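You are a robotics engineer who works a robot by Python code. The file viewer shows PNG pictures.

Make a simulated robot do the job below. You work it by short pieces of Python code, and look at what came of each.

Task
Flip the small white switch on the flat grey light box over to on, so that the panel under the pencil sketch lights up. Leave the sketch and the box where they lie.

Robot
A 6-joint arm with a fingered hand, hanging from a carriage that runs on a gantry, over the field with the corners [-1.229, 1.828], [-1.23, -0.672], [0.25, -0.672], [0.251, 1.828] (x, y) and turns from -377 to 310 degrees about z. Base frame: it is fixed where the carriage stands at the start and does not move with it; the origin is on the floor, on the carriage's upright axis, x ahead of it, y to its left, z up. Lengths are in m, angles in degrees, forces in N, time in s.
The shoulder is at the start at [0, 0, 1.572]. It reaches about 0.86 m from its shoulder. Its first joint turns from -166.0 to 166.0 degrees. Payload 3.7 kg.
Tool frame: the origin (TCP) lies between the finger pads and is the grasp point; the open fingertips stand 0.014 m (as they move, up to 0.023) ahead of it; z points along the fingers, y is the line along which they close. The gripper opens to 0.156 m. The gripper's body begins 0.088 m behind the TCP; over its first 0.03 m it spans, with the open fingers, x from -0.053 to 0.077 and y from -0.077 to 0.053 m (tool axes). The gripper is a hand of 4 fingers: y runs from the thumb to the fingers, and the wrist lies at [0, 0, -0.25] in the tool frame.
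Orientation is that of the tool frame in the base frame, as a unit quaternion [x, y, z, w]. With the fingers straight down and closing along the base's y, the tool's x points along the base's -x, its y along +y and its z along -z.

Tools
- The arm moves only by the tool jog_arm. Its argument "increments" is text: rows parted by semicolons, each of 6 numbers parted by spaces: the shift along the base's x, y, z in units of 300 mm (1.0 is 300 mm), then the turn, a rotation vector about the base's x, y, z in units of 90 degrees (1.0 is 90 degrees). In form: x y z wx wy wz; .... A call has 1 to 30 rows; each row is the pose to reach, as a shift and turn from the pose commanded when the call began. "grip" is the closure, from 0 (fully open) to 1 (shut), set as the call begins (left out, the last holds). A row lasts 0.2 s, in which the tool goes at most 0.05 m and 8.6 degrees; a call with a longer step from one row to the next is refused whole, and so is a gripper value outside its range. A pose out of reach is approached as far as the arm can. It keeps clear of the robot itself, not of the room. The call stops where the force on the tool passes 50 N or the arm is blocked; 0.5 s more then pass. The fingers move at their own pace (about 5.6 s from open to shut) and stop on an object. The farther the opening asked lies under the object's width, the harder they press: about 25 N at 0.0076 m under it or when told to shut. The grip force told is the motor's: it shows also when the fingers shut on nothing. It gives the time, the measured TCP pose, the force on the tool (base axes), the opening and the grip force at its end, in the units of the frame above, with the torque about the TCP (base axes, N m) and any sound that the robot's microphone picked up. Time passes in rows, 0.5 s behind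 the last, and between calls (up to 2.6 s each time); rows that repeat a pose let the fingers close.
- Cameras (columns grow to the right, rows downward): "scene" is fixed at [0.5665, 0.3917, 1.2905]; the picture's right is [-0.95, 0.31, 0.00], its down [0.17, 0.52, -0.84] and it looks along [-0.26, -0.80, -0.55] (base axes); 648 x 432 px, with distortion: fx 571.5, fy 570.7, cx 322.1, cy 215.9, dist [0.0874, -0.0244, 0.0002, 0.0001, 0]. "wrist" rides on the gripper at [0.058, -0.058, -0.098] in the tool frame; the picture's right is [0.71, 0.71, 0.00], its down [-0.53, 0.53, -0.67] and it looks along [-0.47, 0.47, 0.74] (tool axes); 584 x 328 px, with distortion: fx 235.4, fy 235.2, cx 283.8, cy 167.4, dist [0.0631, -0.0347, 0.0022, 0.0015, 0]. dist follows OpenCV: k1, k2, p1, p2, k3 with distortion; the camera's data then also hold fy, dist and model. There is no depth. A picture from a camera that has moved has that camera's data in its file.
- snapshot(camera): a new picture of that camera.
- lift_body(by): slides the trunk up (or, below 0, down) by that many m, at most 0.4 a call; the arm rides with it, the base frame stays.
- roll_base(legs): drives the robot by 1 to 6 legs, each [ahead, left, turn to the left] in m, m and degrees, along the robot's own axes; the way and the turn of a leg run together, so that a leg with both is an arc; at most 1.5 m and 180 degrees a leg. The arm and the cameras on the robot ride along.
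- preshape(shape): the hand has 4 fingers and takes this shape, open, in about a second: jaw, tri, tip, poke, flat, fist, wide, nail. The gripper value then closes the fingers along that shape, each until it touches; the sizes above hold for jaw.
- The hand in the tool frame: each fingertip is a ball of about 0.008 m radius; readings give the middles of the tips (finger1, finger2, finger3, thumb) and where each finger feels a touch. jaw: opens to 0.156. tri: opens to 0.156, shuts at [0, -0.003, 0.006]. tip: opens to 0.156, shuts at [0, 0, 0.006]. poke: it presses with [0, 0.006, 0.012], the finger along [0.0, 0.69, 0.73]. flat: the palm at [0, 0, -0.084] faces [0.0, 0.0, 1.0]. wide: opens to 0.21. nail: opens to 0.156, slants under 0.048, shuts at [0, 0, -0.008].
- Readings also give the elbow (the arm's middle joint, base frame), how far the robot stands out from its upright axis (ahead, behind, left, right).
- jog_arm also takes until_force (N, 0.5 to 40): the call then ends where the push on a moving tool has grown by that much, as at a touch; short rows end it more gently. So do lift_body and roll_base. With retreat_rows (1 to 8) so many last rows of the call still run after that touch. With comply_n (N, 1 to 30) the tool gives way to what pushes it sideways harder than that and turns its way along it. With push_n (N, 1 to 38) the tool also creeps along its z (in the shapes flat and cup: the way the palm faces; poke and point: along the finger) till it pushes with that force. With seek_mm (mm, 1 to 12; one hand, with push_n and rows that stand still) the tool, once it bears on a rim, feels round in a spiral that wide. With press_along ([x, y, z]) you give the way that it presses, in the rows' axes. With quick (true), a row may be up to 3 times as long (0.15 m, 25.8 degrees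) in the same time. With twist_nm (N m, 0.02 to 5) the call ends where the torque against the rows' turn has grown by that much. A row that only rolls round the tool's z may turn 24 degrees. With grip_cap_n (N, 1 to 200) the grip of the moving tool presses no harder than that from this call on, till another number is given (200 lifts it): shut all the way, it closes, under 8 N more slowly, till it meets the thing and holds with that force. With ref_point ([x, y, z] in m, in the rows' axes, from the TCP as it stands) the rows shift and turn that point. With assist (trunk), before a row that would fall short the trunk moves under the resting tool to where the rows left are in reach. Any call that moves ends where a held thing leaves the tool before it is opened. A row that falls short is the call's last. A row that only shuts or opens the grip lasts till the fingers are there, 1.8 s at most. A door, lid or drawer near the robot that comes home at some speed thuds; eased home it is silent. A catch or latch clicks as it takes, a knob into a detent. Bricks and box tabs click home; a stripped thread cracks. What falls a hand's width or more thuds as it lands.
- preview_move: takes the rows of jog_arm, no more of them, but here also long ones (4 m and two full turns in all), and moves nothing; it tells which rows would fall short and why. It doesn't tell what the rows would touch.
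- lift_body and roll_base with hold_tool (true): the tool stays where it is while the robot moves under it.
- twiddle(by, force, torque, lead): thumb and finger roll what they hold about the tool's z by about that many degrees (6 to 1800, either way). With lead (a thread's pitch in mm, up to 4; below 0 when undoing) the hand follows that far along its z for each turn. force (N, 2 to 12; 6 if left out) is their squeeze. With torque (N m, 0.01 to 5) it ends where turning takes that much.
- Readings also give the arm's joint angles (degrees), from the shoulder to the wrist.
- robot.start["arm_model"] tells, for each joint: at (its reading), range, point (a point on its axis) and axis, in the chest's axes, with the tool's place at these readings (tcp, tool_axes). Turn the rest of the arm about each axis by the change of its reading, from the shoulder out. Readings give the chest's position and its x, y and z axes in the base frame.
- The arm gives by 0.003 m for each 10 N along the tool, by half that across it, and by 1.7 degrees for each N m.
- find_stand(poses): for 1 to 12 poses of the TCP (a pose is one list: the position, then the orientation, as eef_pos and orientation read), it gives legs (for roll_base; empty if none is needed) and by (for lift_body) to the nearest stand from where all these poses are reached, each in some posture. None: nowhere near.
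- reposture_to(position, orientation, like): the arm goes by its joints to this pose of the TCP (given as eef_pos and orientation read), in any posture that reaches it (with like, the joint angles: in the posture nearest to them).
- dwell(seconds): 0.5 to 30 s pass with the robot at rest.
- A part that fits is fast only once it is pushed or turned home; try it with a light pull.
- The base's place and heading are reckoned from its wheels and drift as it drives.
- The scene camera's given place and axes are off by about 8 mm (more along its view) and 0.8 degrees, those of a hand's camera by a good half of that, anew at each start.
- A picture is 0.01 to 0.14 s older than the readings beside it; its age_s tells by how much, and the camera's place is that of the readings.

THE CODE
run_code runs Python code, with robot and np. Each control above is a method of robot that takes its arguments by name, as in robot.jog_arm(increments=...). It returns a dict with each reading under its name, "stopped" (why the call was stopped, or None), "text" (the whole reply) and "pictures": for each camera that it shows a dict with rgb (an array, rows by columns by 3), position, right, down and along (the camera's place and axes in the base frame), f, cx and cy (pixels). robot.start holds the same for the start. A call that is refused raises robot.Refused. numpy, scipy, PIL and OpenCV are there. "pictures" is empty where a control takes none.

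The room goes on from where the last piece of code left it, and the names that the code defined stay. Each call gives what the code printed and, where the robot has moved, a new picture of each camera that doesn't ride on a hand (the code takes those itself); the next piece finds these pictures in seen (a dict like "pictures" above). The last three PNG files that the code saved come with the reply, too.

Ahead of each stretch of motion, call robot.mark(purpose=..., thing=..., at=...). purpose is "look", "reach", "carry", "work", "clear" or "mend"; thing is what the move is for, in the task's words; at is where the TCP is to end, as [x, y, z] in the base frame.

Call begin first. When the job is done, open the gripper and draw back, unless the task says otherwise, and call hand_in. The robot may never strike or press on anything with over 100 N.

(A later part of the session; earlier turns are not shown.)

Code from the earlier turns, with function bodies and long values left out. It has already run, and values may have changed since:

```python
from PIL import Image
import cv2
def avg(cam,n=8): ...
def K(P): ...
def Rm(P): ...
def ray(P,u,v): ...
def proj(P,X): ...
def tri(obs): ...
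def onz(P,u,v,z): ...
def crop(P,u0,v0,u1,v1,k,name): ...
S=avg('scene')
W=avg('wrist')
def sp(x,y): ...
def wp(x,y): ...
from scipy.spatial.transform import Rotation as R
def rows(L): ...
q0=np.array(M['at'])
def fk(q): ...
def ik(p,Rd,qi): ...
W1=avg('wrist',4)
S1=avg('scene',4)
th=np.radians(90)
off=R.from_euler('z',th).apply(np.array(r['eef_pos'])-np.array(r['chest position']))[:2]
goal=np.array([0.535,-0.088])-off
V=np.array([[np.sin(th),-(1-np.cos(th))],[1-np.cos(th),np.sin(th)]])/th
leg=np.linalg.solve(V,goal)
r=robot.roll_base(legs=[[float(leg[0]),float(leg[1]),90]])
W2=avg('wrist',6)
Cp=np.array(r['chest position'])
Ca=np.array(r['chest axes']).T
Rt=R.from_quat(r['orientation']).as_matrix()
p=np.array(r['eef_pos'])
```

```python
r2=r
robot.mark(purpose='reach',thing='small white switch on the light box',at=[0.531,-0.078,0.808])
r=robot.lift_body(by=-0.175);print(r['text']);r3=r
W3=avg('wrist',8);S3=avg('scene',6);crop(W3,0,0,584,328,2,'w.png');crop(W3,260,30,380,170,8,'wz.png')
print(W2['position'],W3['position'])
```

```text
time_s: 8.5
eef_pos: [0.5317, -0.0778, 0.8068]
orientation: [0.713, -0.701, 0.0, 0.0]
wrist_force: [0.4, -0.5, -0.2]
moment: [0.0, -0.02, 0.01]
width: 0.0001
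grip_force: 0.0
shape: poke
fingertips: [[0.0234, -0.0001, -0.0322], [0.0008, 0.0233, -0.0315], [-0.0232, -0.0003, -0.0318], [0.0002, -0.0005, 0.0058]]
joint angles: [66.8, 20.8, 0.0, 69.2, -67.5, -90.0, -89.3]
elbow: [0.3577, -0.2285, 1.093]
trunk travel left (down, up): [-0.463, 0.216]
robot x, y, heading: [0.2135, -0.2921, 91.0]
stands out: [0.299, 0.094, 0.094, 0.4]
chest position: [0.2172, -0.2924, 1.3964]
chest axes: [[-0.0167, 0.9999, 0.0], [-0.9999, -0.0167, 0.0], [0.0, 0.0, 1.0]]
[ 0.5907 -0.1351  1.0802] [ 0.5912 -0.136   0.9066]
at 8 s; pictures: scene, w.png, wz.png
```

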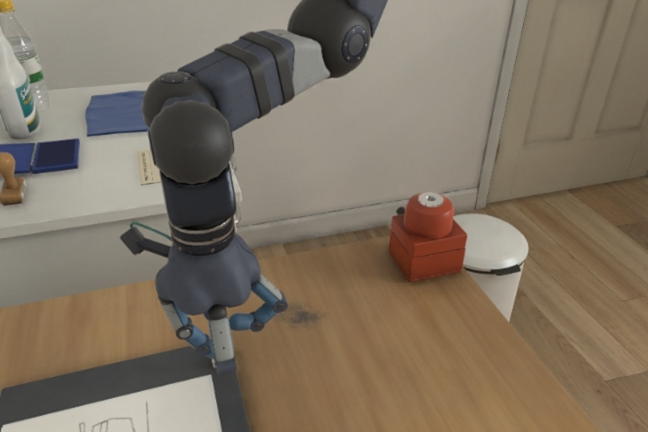

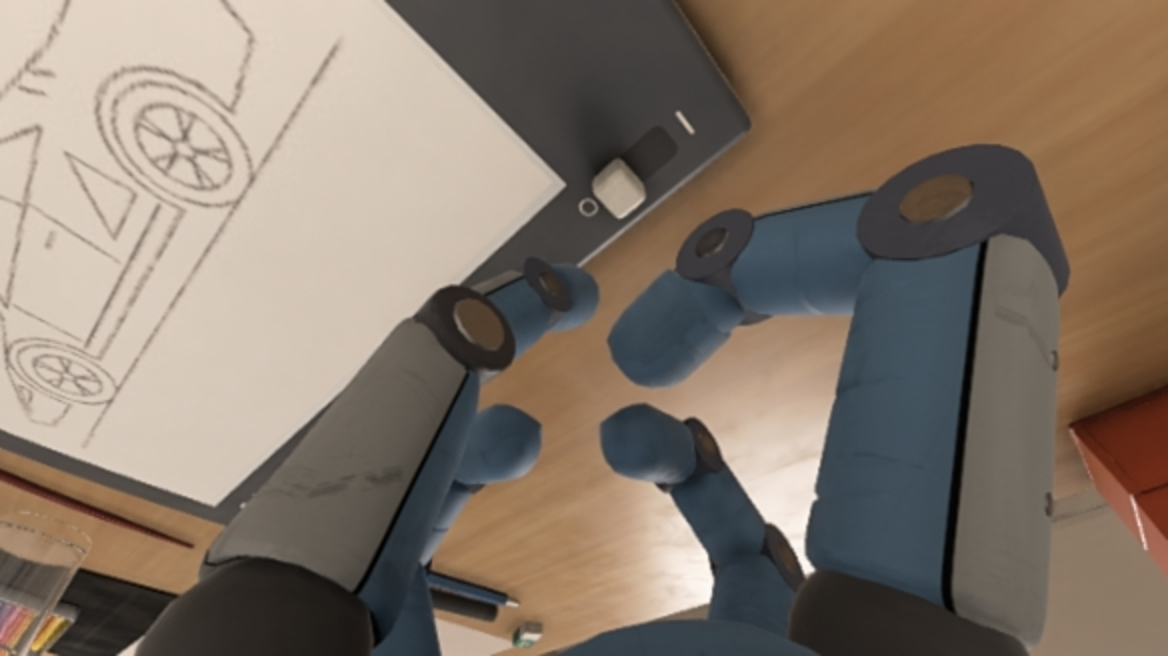

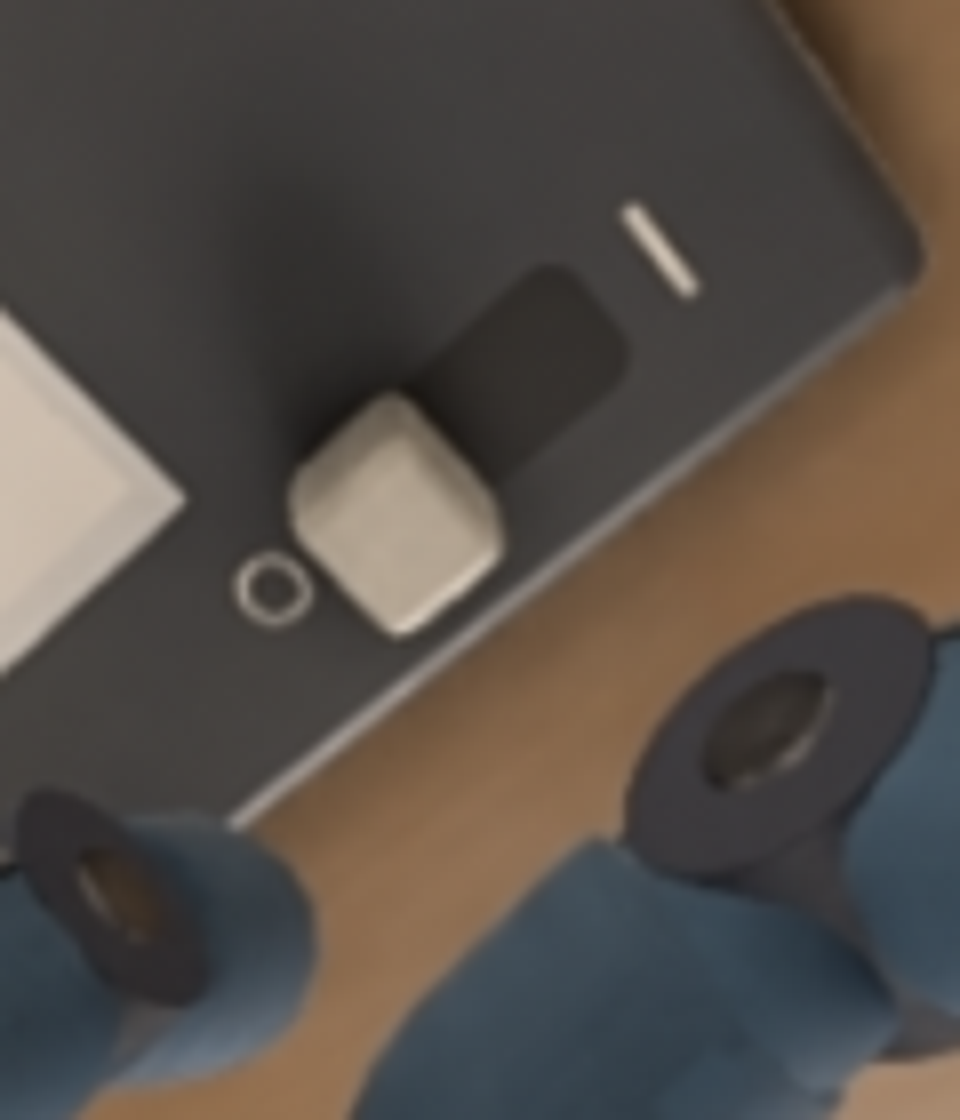

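```python
def w2(x,y): return (W2,270+(x+.5)/16-.5,(y+.5)/16-.5)
def w3(x,y): return (W3,260+(x+.5)/8-.5,30+(y+.5)/8-.5)
for k,o in {'O':[w2(305,589),w3(273,589)],'I':[w2(711,152),w3(660,250)],'pap':[w2(216,467),w3(188,498)],'I3':[w2(711,152),w3(660,250),wp(252,342)],
  'wheel':[(W2,357/2-.25,34/2-.25),(W3,183/2-.25,146/2-.25)],'wheel2':[(W2,253/2-.25,197/2-.25),(W3,69/2-.25,375/2-.25)],'pap2':[(W2,323/2-.25,322/2-.25),(W3,215/2-.25,506/2-.25)]}.items(): print(k,tri(o))
# photometric plane height
def ortho(P,z,x0=0.51,x1=0.66,y0=-0.15,y1=0.03,res=0.0005):
    X,Y=np.meshgrid(np.arange(x0,x1,res),np.arange(y1,y0,-res))
    c=(np.stack([X,Y,np.full_like(X,z)],-1).reshape(-1,3)-P['position'])@Rm(P)
    uv=cv2.projectPoints(c,np.zeros(3),np.zeros(3),K(P),np.array(P['dist']))[0].reshape(*X.shape,2).astype(np.float32)
    return cv2.remap(P['rgb'],uv[...,0],uv[...,1],cv2.INTER_CUBIC)
Image.fromarray(np.hstack([ortho(P,0.755,0.51,0.57,-0.15,-0.06,0.00015) for P in (S,W2,W3)])).save('o.png')
Rt=R.from_quat(r['orientation'])
for t in r['fingertips']: print(proj(W3,np.array(r['eef_pos'])+Rt.apply(t))*2+.5)
print('cam by tool',np.array(r['eef_pos'])+Rt.apply([0.058,-0.058,-0.098]), np.array(r2['eef_pos'])+Rt.apply([0.058,-0.058,-0.098]))
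for z in (0.75,0.755,0.76):
    print(z,'O',onz(*w3(273,589),z),'I',onz(*w3(660,250),z),'slotend',onz(*w3(598,300),z),'base corners',onz(*w3(395,385),z),onz(*w3(285,485),z),onz(*w3(500,505),z))
    for h in (0.006,0.008,0.01): print('    top',h,onz(*w3(397,642),z+h),onz(*w3(508,552),z+h),onz(*w3(290,525),z+h))
# height in scene: front face
b=onz(*sp(440,665),0.76)
for h in (0.006,0.007,0.008,0.009,0.01): print(h,onz(*sp(430,568),0.76+h)-b)
```

```text
O (array([ 0.5315, -0.087 ,  0.7534]), [array([ 0.5, -0.1]), array([-0.9,  0.1])])
I (array([ 0.5322, -0.1271,  0.7562]), [array([ 0.6, -0.5]), array([-1.1,  0.8])])
pap (array([ 0.5421, -0.0873,  0.7523]), [array([ 0.3, -0. ]), array([-0.5,  0. ])])
I3 (array([ 0.5319, -0.1277,  0.7539]), [array([ 0.9, -1.1]), array([-0.7, -0.8]), array([0.6, 0.2])])
wheel (array([ 0.6364, -0.0054,  0.7488]), [array([0.1, 0.2]), array([-0.4, -0.4])])
wheel2 (array([0.6352, 0.1378, 0.7552]), [array([0.5, 0.4]), array([-1. , -0.5])])
pap2 (array([0.544 , 0.2147, 0.7543]), [array([0.4, 0.2]), array([-0.6, -0.2])])
[647.6495 357.595 ]
[635.0767 449.5296]
[498.8676 451.1464]
[565.5809 304.0731]
cam by tool [ 0.5907 -0.1348  0.9048] [ 0.5898 -0.1346  1.0808]
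0.75 O [ 0.5298 -0.0865  0.75  ] I [ 0.5297 -0.1275  0.75  ] slotend [ 0.53   -0.1218  0.75  ] base corners [ 0.5361 -0.1059  0.75  ] [ 0.5361 -0.0937  0.75  ] [ 0.5219 -0.1058  0.75  ]
    top 0.006 [ 0.5208 -0.0928  0.756 ] [ 0.5207 -0.1049  0.756 ] [ 0.5354 -0.0933  0.756 ]
    top 0.008 [ 0.5218 -0.0934  0.758 ] [ 0.5217 -0.1053  0.758 ] [ 0.5361 -0.0938  0.758 ]
    top 0.01 [ 0.5227 -0.094   0.76  ] [ 0.5226 -0.1057  0.76  ] [ 0.5369 -0.0944  0.76  ]
0.755 O [ 0.5317 -0.0881  0.755 ] I [ 0.5317 -0.1278  0.755 ] slotend [ 0.532  -0.1223  0.755 ] base corners [ 0.5379 -0.1069  0.755 ] [ 0.5379 -0.095   0.755 ] [ 0.5241 -0.1067  0.755 ]
    top 0.006 [ 0.5232 -0.0942  0.761 ] [ 0.5231 -0.1059  0.761 ] [ 0.5372 -0.0947  0.761 ]
    top 0.008 [ 0.5241 -0.0948  0.763 ] [ 0.524  -0.1063  0.763 ] [ 0.538  -0.0953  0.763 ]
    top 0.01 [ 0.525  -0.0954  0.765 ] [ 0.525  -0.1067  0.765 ] [ 0.5387 -0.0958  0.765 ]
0.76 O [ 0.5337 -0.0896  0.76  ] I [ 0.5336 -0.1281  0.76  ] slotend [ 0.5339 -0.1227  0.76  ] base corners [ 0.5397 -0.1078  0.76  ] [ 0.5397 -0.0964  0.76  ] [ 0.5263 -0.1077  0.76  ]
    top 0.006 [ 0.5255 -0.0957  0.766 ] [ 0.5254 -0.107   0.766 ] [ 0.5391 -0.0961  0.766 ]
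    top 0.008 [ 0.5264 -0.0963  0.768 ] [ 0.5264 -0.1074  0.768 ] [ 0.5398 -0.0967  0.768 ]
    top 0.01 [ 0.5274 -0.0968  0.77  ] [ 0.5273 -0.1078  0.77  ] [ 0.5406 -0.0973  0.77  ]
0.006 [-0.0004 -0.003   0.006 ]
0.007 [-0.0003 -0.002   0.007 ]
0.008 [-0.0002 -0.0011  0.008 ]
0.009 [-0.0002 -0.0001  0.009 ]
0.01 [-0.0001  0.0008  0.01  ]
at 8 s; pictures: o.png
```

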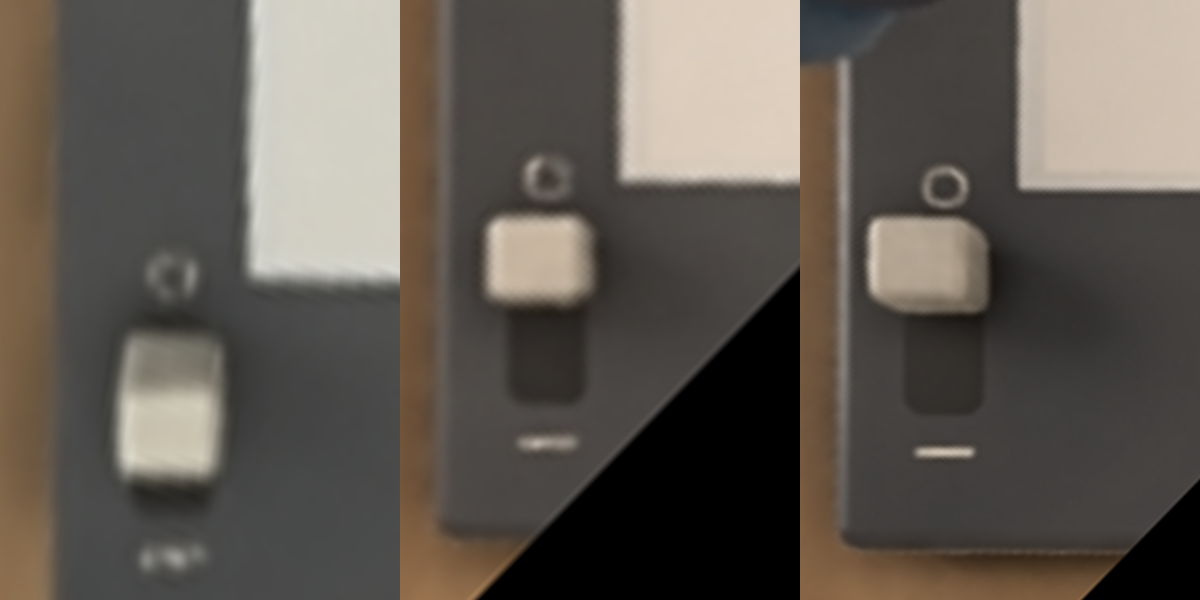

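```python
crop(W3,225,120,370,250,8,'a.png')
crop(W,170,190,400,260,6,'b.png')
T=dict(W3);T['position']=np.array([0.058,-0.058,-0.098])
Rt0=R.from_quat(robot.start['orientation'])
for P,rr in ((W,robot.start),(W2,r2),(W3,r3)):
    Rq=R.from_quat(rr['orientation']);print(Rq.inv().apply(P['position']-rr['eef_pos']),Rq.inv().apply(P['along']),Rq.inv().apply(P['right']))
for k in ('right','down','along'): T[k]=Rt.inv().apply(W3[k])
for t in r['fingertips']: print('a',(proj(T,t)-[225,120]+.5)*8, 235.4*0.008/np.linalg.norm(t-T['position'])*8)
for t in robot.start['fingertips']: print('b',(proj(T,t)-[170,190]+.5)*6,proj(T,t)*2+.5)
```

```text
[ 0.0583 -0.0581 -0.0989] [-0.4718  0.4704  0.7456] [0.7074 0.7068 0.0016]
[ 0.0585 -0.0589 -0.0974] [-0.4723  0.4727  0.7439] [ 0.707   0.7072 -0.0004]
[ 0.0592 -0.0585 -0.0998] [-0.4719  0.4722  0.7446] [0.7072 0.707  0.    ]
a [810.1193 480.6687] 159.8818882435713
a [755.5632 853.845 ] 125.9682284120393
a [200.3817 860.3544] 125.96210824390732
a [471.2157 260.5972] 114.14142387824714
b [1648.0061 -971.3555] [888.8354  55.7148]
b [1192.6879  171.3918] [737.0626 436.6306]
b [178.3048 175.2328] [398.9349 437.9109]
b [-268.0581 -977.9972] [250.1473  53.5009]
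at 8 s; pictures: a.png, b.png
```

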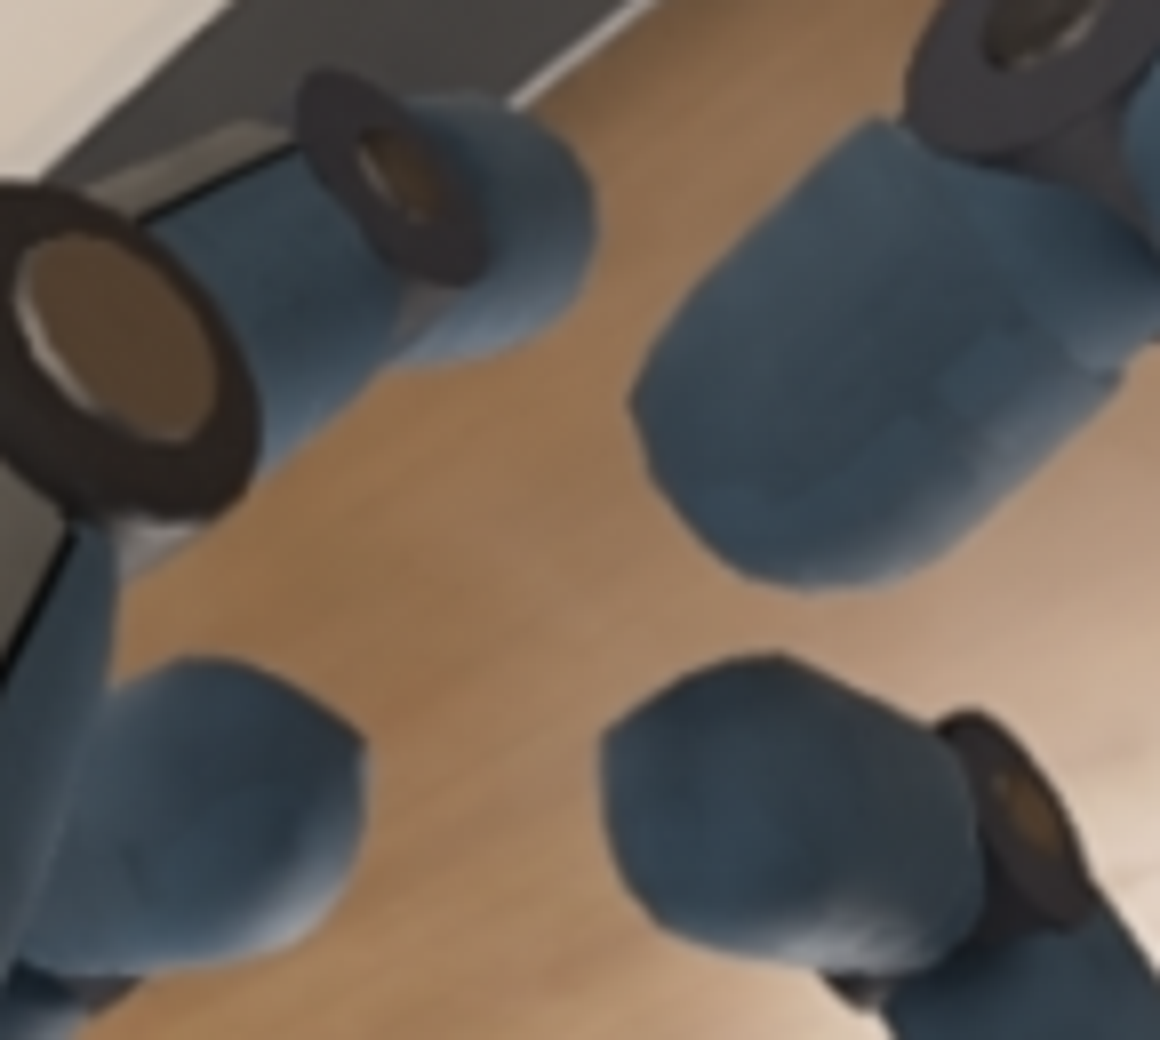

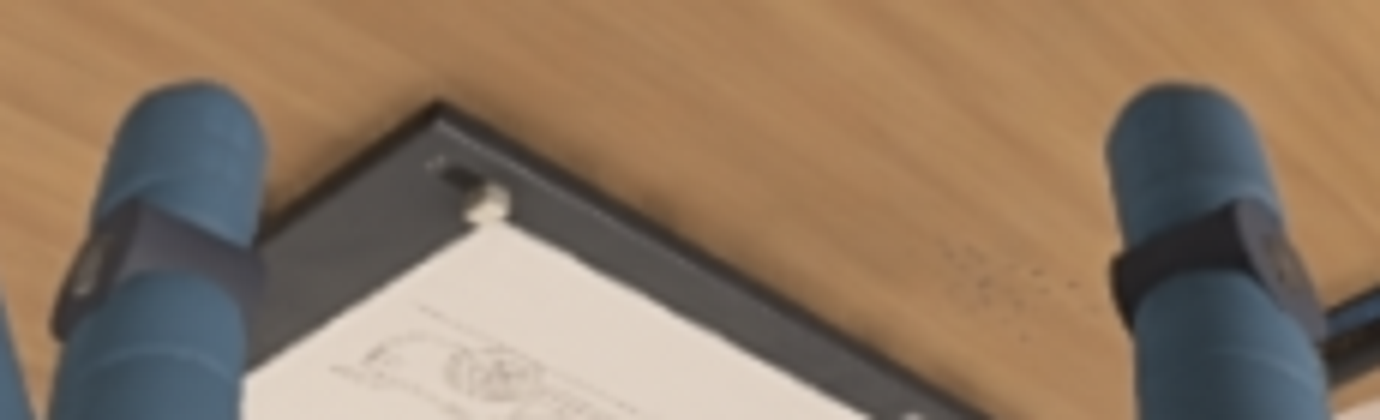

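```python
robot.mark(purpose='reach',thing='small white switch on the light box',at=[0.530,-0.078,0.769])
r=robot.lift_body(by=-0.029);print(r['eef_pos'],r['wrist_force'])
L=[((-0.001*min(1,(i+1)/3),-0.0005*min(1,(i+1)/3),-d),(0,0,0)) for i,d in enumerate([0.002,0.004,0.0055,0.007,0.008,0.009,0.010,0.011,0.012,0.013,0.014,0.015])]
pv=robot.preview_move(increments=rows(L))['text'];print(pv)
if pv.startswith('every'):
    r=robot.jog_arm(increments=rows(L),until_force=2.0);print(r['text'])
W4=avg('wrist',6);crop(W4,0,0,584,328,2,'w.png');crop(W4,240,70,380,200,7,'wz.png')
```

```text
[0.5312, -0.0789, 0.777] [0.0, -0.8, 0.1]
every row is in reach
fingertips at the last pose, as now bent (base frame): [[0.53, -0.101, 0.795], [0.507, -0.079, 0.795], [0.529, -0.055, 0.795], [0.53, -0.078, 0.757]]
time_s: 11.1
eef_pos: [0.5304, -0.0773, 0.7706]
orientation: [0.713, -0.701, 0.0, 0.0]
wrist_force: [0.8, -0.9, 2.2]
moment: [0.02, 0.01, -0.01]
width: 0.0001
grip_force: 0.0
shape: poke
fingertips: [[0.0234, -0.0001, -0.0322], [0.0008, 0.0233, -0.0315], [-0.0232, -0.0003, -0.0318], [0.0002, 0.0, 0.006]]
touch: [-, -, -, [-0.0004, 0.0021, 0.015]]
joint angles: [65.3, 18.4, 0.0, 71.6, -54.0, -90.0, -101.3]
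elbow: [0.3439, -0.2339, 1.0524]
joints allow a turn about the tool's z of: [270.0, -70.0]
trunk travel left (down, up): [-0.434, 0.245]
robot x, y, heading: [0.2135, -0.2921, 91.0]
stands out: [0.299, 0.094, 0.094, 0.4]
chest position: [0.2172, -0.2927, 1.3674]
chest axes: [[-0.0167, 0.9999, 0.0], [-0.9999, -0.0167, -0.0001], [-0.0001, 0.0, 1.0]]
stopped in row 5: the force on the tool changed by as much as was asked; the commanded pose now lies on the row's line, as far along as the tool got
at 11 s; pictures: scene, w.png, wz.png
```

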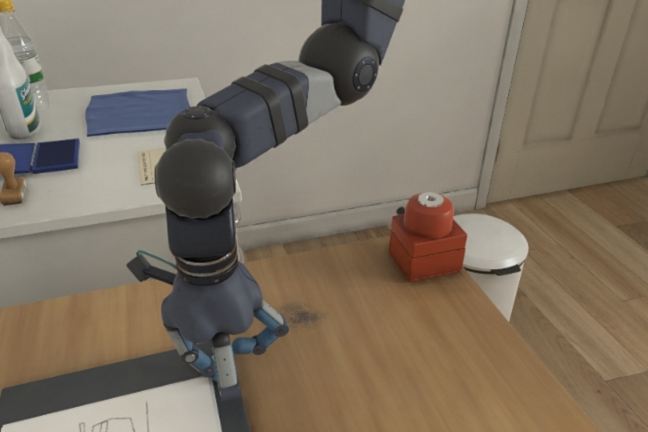

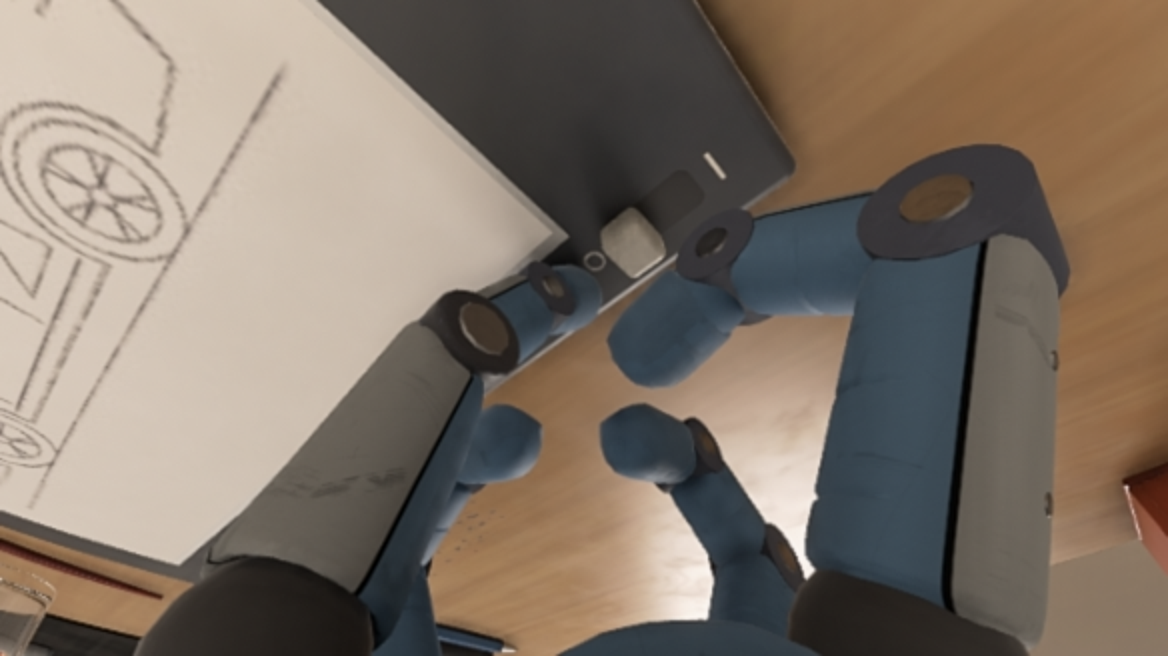

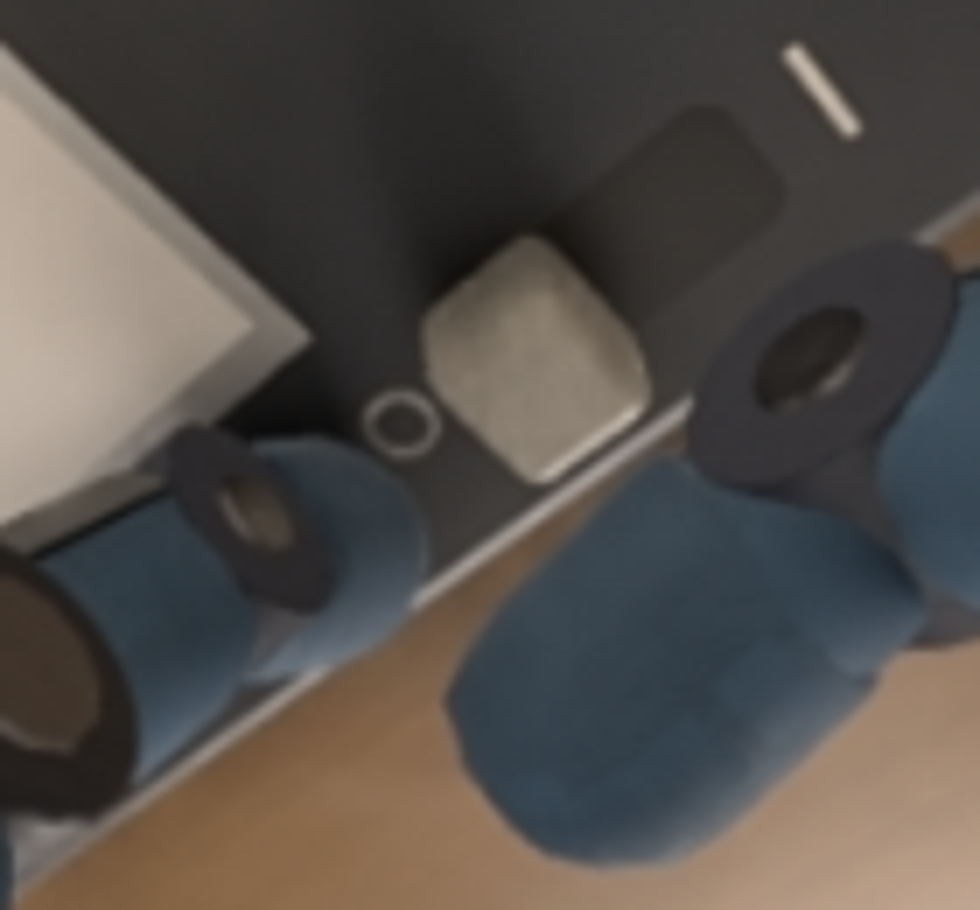

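```python
r4=r
def w4(x,y): return (W4,240+(x+.5)/7-.5,70+(y+.5)/7-.5)
print('rear top',onz(*w4(480,430),0.7646),'front top',onz(*w4(645,400),0.7646),'tip edge',onz(*w4(400,478),0.7646),'tip c',onz(*w4(315,550),0.7646))
print('O',onz(*w4(402,424),0.7556),'I',onz(*w4(822,90),0.7556),'slot end',onz(*w4(755,140),0.7556),'front base',onz(*w4(590,290),0.7556))
Image.fromarray(np.hstack([ortho(W4,z,0.51,0.57,-0.15,-0.06,0.00015) for z in (0.7556,0.7646)])).save('o.png')
L=[((0.0005,-d,0.0015),(0,0,0)) for d in [0.003,0.006,0.008,0.010,0.012,0.014,0.016,0.018,0.020,0.0215,0.023,0.028]]
print(robot.preview_move(increments=rows(L))['text'])
```

```text
rear top [ 0.5322 -0.0958  0.7646] front top [ 0.5256 -0.1064  0.7646] tip edge [ 0.5331 -0.0885  0.7646] tip c [ 0.5327 -0.0789  0.7646]
O [ 0.5321 -0.0883  0.7556] I [ 0.5321 -0.1279  0.7556] slot end [ 0.5323 -0.1225  0.7556] front base [ 0.5311 -0.1068  0.7556]
every row is in reach
fingertips at the last pose, as now bent (base frame): [[0.531, -0.129, 0.805], [0.507, -0.107, 0.805], [0.53, -0.083, 0.805], [0.529, -0.106, 0.767]]
at 11 s; pictures: scene, o.png
```

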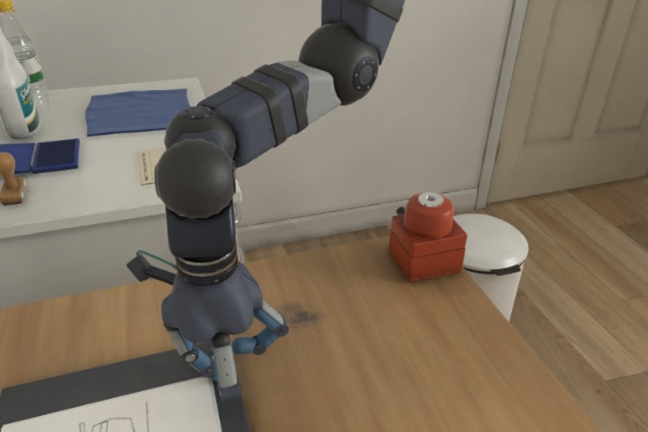

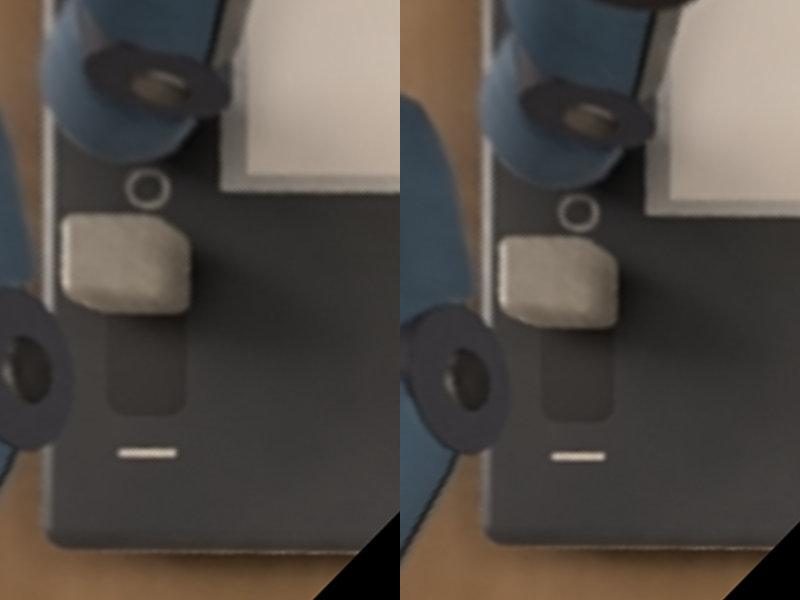

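```python
robot.mark(purpose='work',thing='small white switch on the light box',at=[0.5304,-0.101,0.772])
L=[((0,-d,0.0014),(0,0,0)) for d in [0.002,0.005,0.008,0.0105,0.013,0.0155,0.018,0.020,0.0215,0.023]]
r=robot.jog_arm(increments=rows(L),until_force=7.0);print(r['text'])
W5=avg('wrist',6);crop(W5,0,0,584,328,2,'w.png')
Image.fromarray(np.hstack([ortho(P,0.7556,0.51,0.57,-0.15,-0.06,0.00015) for P in (W4,W5)])).save('o.png')
```

```text
time_s: 13.5
eef_pos: [0.5304, -0.1015, 0.7717]
orientation: [0.713, -0.701, 0.0, 0.0]
wrist_force: [0.9, -0.3, 0.5]
moment: [-0.01, 0.0, 0.01]
width: 0.0001
grip_force: 0.0
shape: poke
fingertips: [[0.0234, -0.0001, -0.0322], [0.0008, 0.0233, -0.0315], [-0.0232, -0.0003, -0.0318], [-0.0001, -0.0009, 0.0055]]
touch: [-, -, -, [0.0031, 0.0005, 0.0127]]
joint angles: [70.2, 18.7, 0.0, 71.3, -69.5, -90.0, -90.7]
elbow: [0.3489, -0.2398, 1.0559]
joints allow a turn about the tool's z of: [260.0, -80.0]
trunk travel left (down, up): [-0.434, 0.245]
robot x, y, heading: [0.2135, -0.2921, 91.0]
stands out: [0.299, 0.094, 0.094, 0.399]
chest position: [0.2171, -0.2927, 1.3674]
chest axes: [[-0.0167, 0.9999, 0.0001], [-0.9999, -0.0167, 0.0], [0.0, -0.0001, 1.0]]
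heard: click
at 13 s; pictures: scene, w.png, o.png
```

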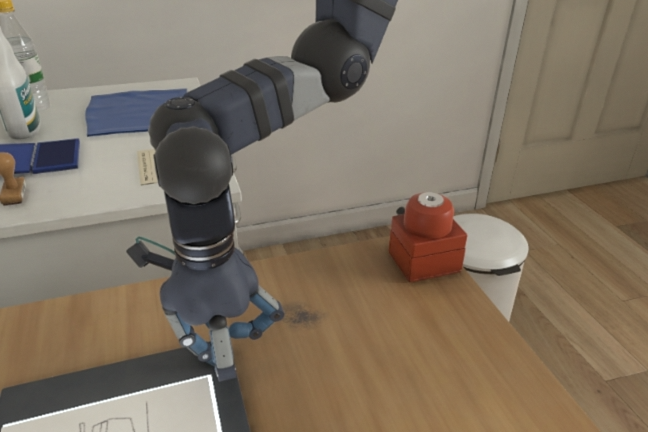

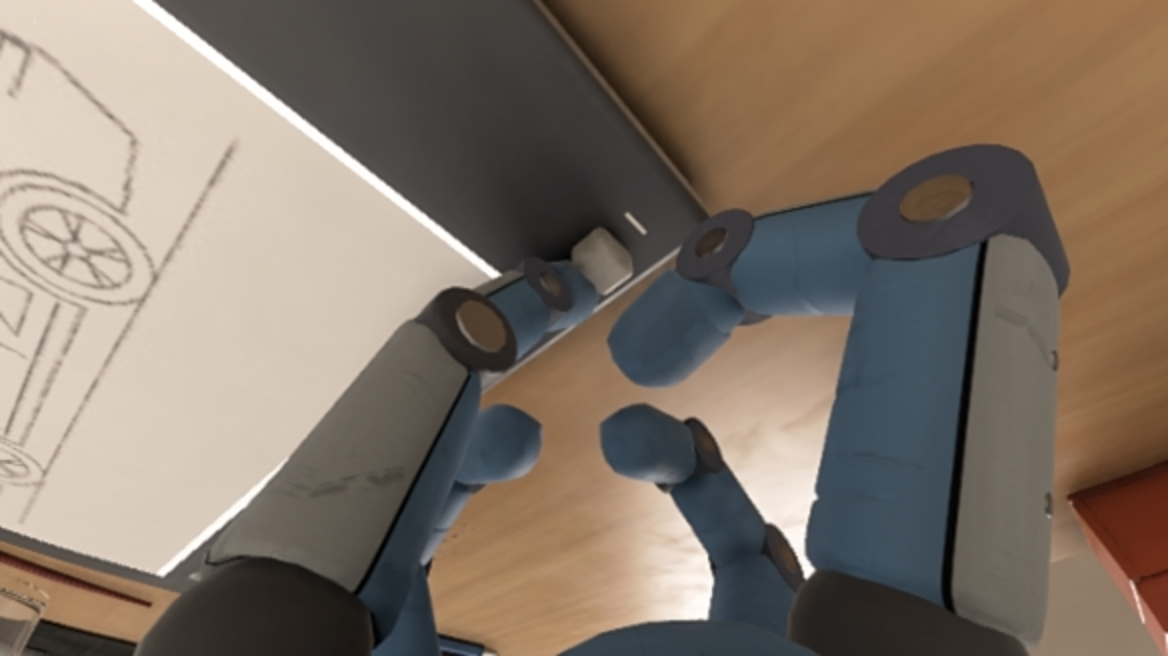

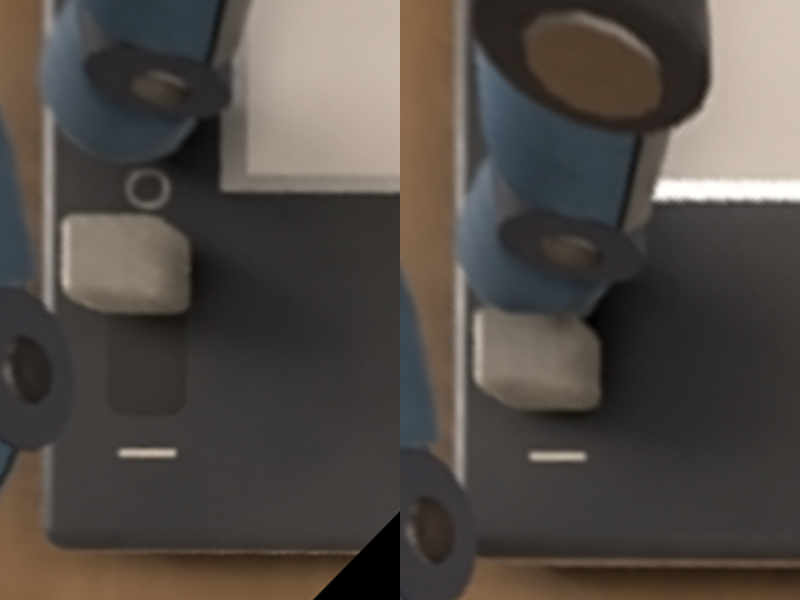

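```python
robot.mark(purpose='clear',thing='small white switch on the light box',at=[0.530,-0.101,0.952])
r=robot.lift_body(by=0.18);print(r['text'])
W6=avg('wrist',6);S6=avg('scene',6);crop(W6,0,0,584,328,2,'w.png')
Image.fromarray(np.vstack([S['rgb'][325:432,0:270],S6['rgb'][325:432,0:270]])).resize((1080,856),Image.BICUBIC).save('cmp.png')
```

```text
time_s: 16.2
eef_pos: [0.5288, -0.1005, 0.951]
orientation: [0.713, -0.701, 0.0, 0.0]
wrist_force: [0.2, -0.2, 0.2]
moment: [0.02, 0.0, 0.01]
width: 0.0001
grip_force: 0.0
shape: poke
fingertips: [[0.0234, -0.0001, -0.0322], [0.0008, 0.0233, -0.0315], [-0.0232, -0.0003, -0.0318], [-0.0001, -0.0009, 0.0055]]
joint angles: [70.2, 19.0, 0.0, 70.9, -71.5, -90.0, -88.8]
elbow: [0.3519, -0.2426, 1.2358]
trunk travel left (down, up): [-0.614, 0.065]
robot x, y, heading: [0.2135, -0.2921, 91.0]
stands out: [0.299, 0.094, 0.094, 0.398]
chest position: [0.2173, -0.2927, 1.546]
chest axes: [[-0.0167, 0.9999, 0.0], [-0.9999, -0.0167, -0.0001], [-0.0001, 0.0, 1.0]]
at 16 s; pictures: scene, w.png, cmp.png
```

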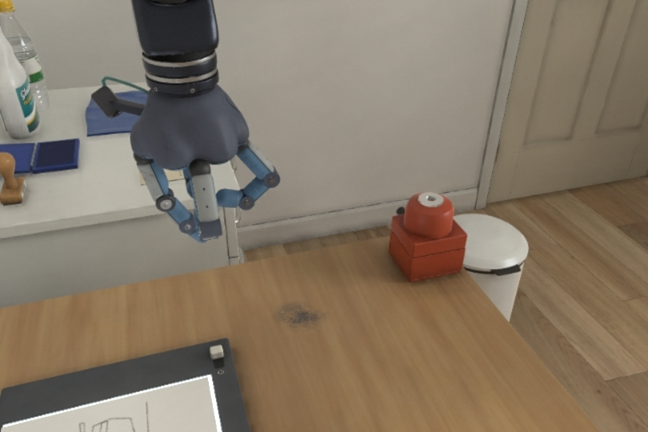

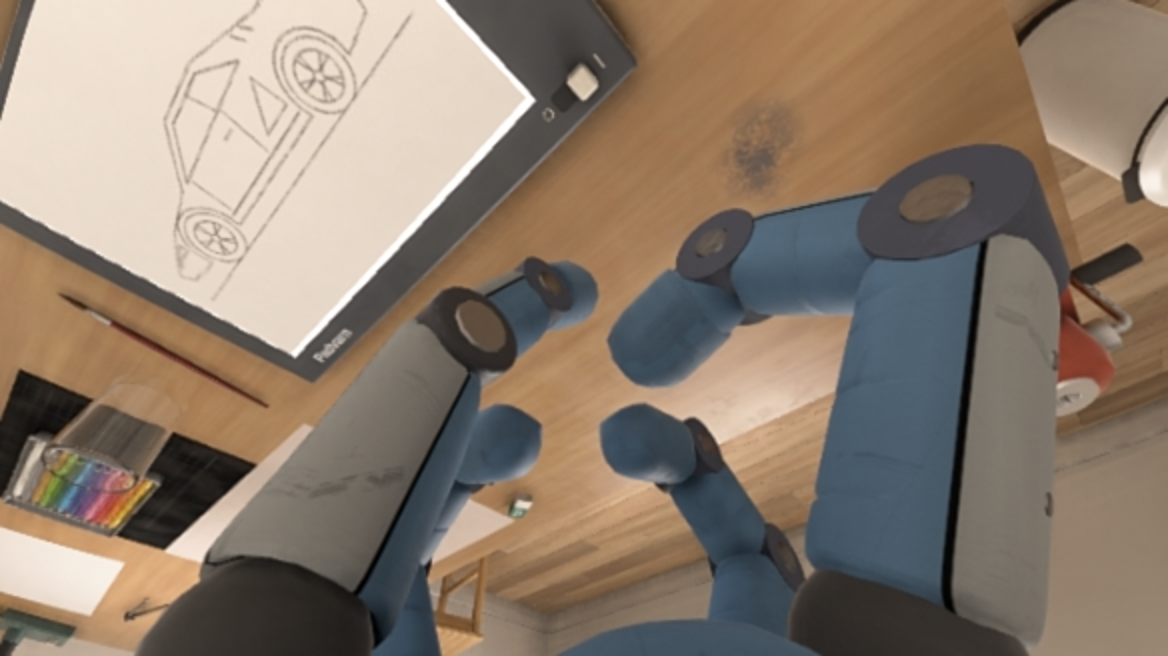

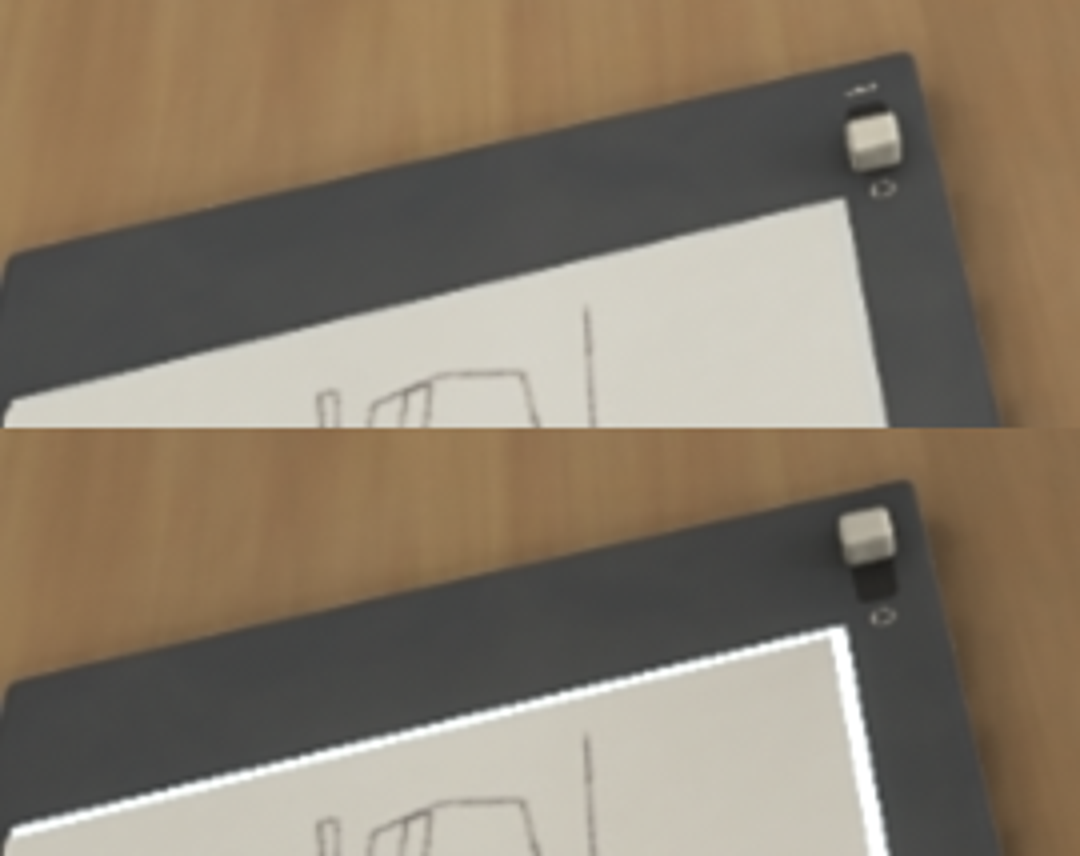

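```python
robot.mark(purpose='clear',thing='small white switch on the light box',at=[0.529,-0.101,0.951])
r=robot.preshape(shape='jaw');print(r['width'],r['eef_pos'],r['stopped'])
```

```text
0.1521 [0.529, -0.1006, 0.9512] None
at 17 s; pictures: scene
```

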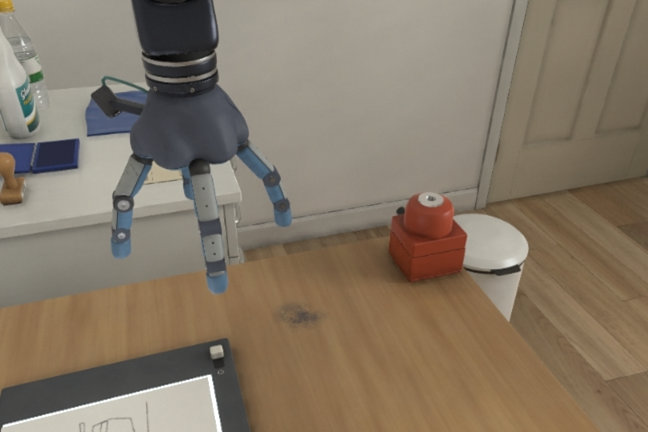

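Request:
hand_in()

```text
Handed in.
```

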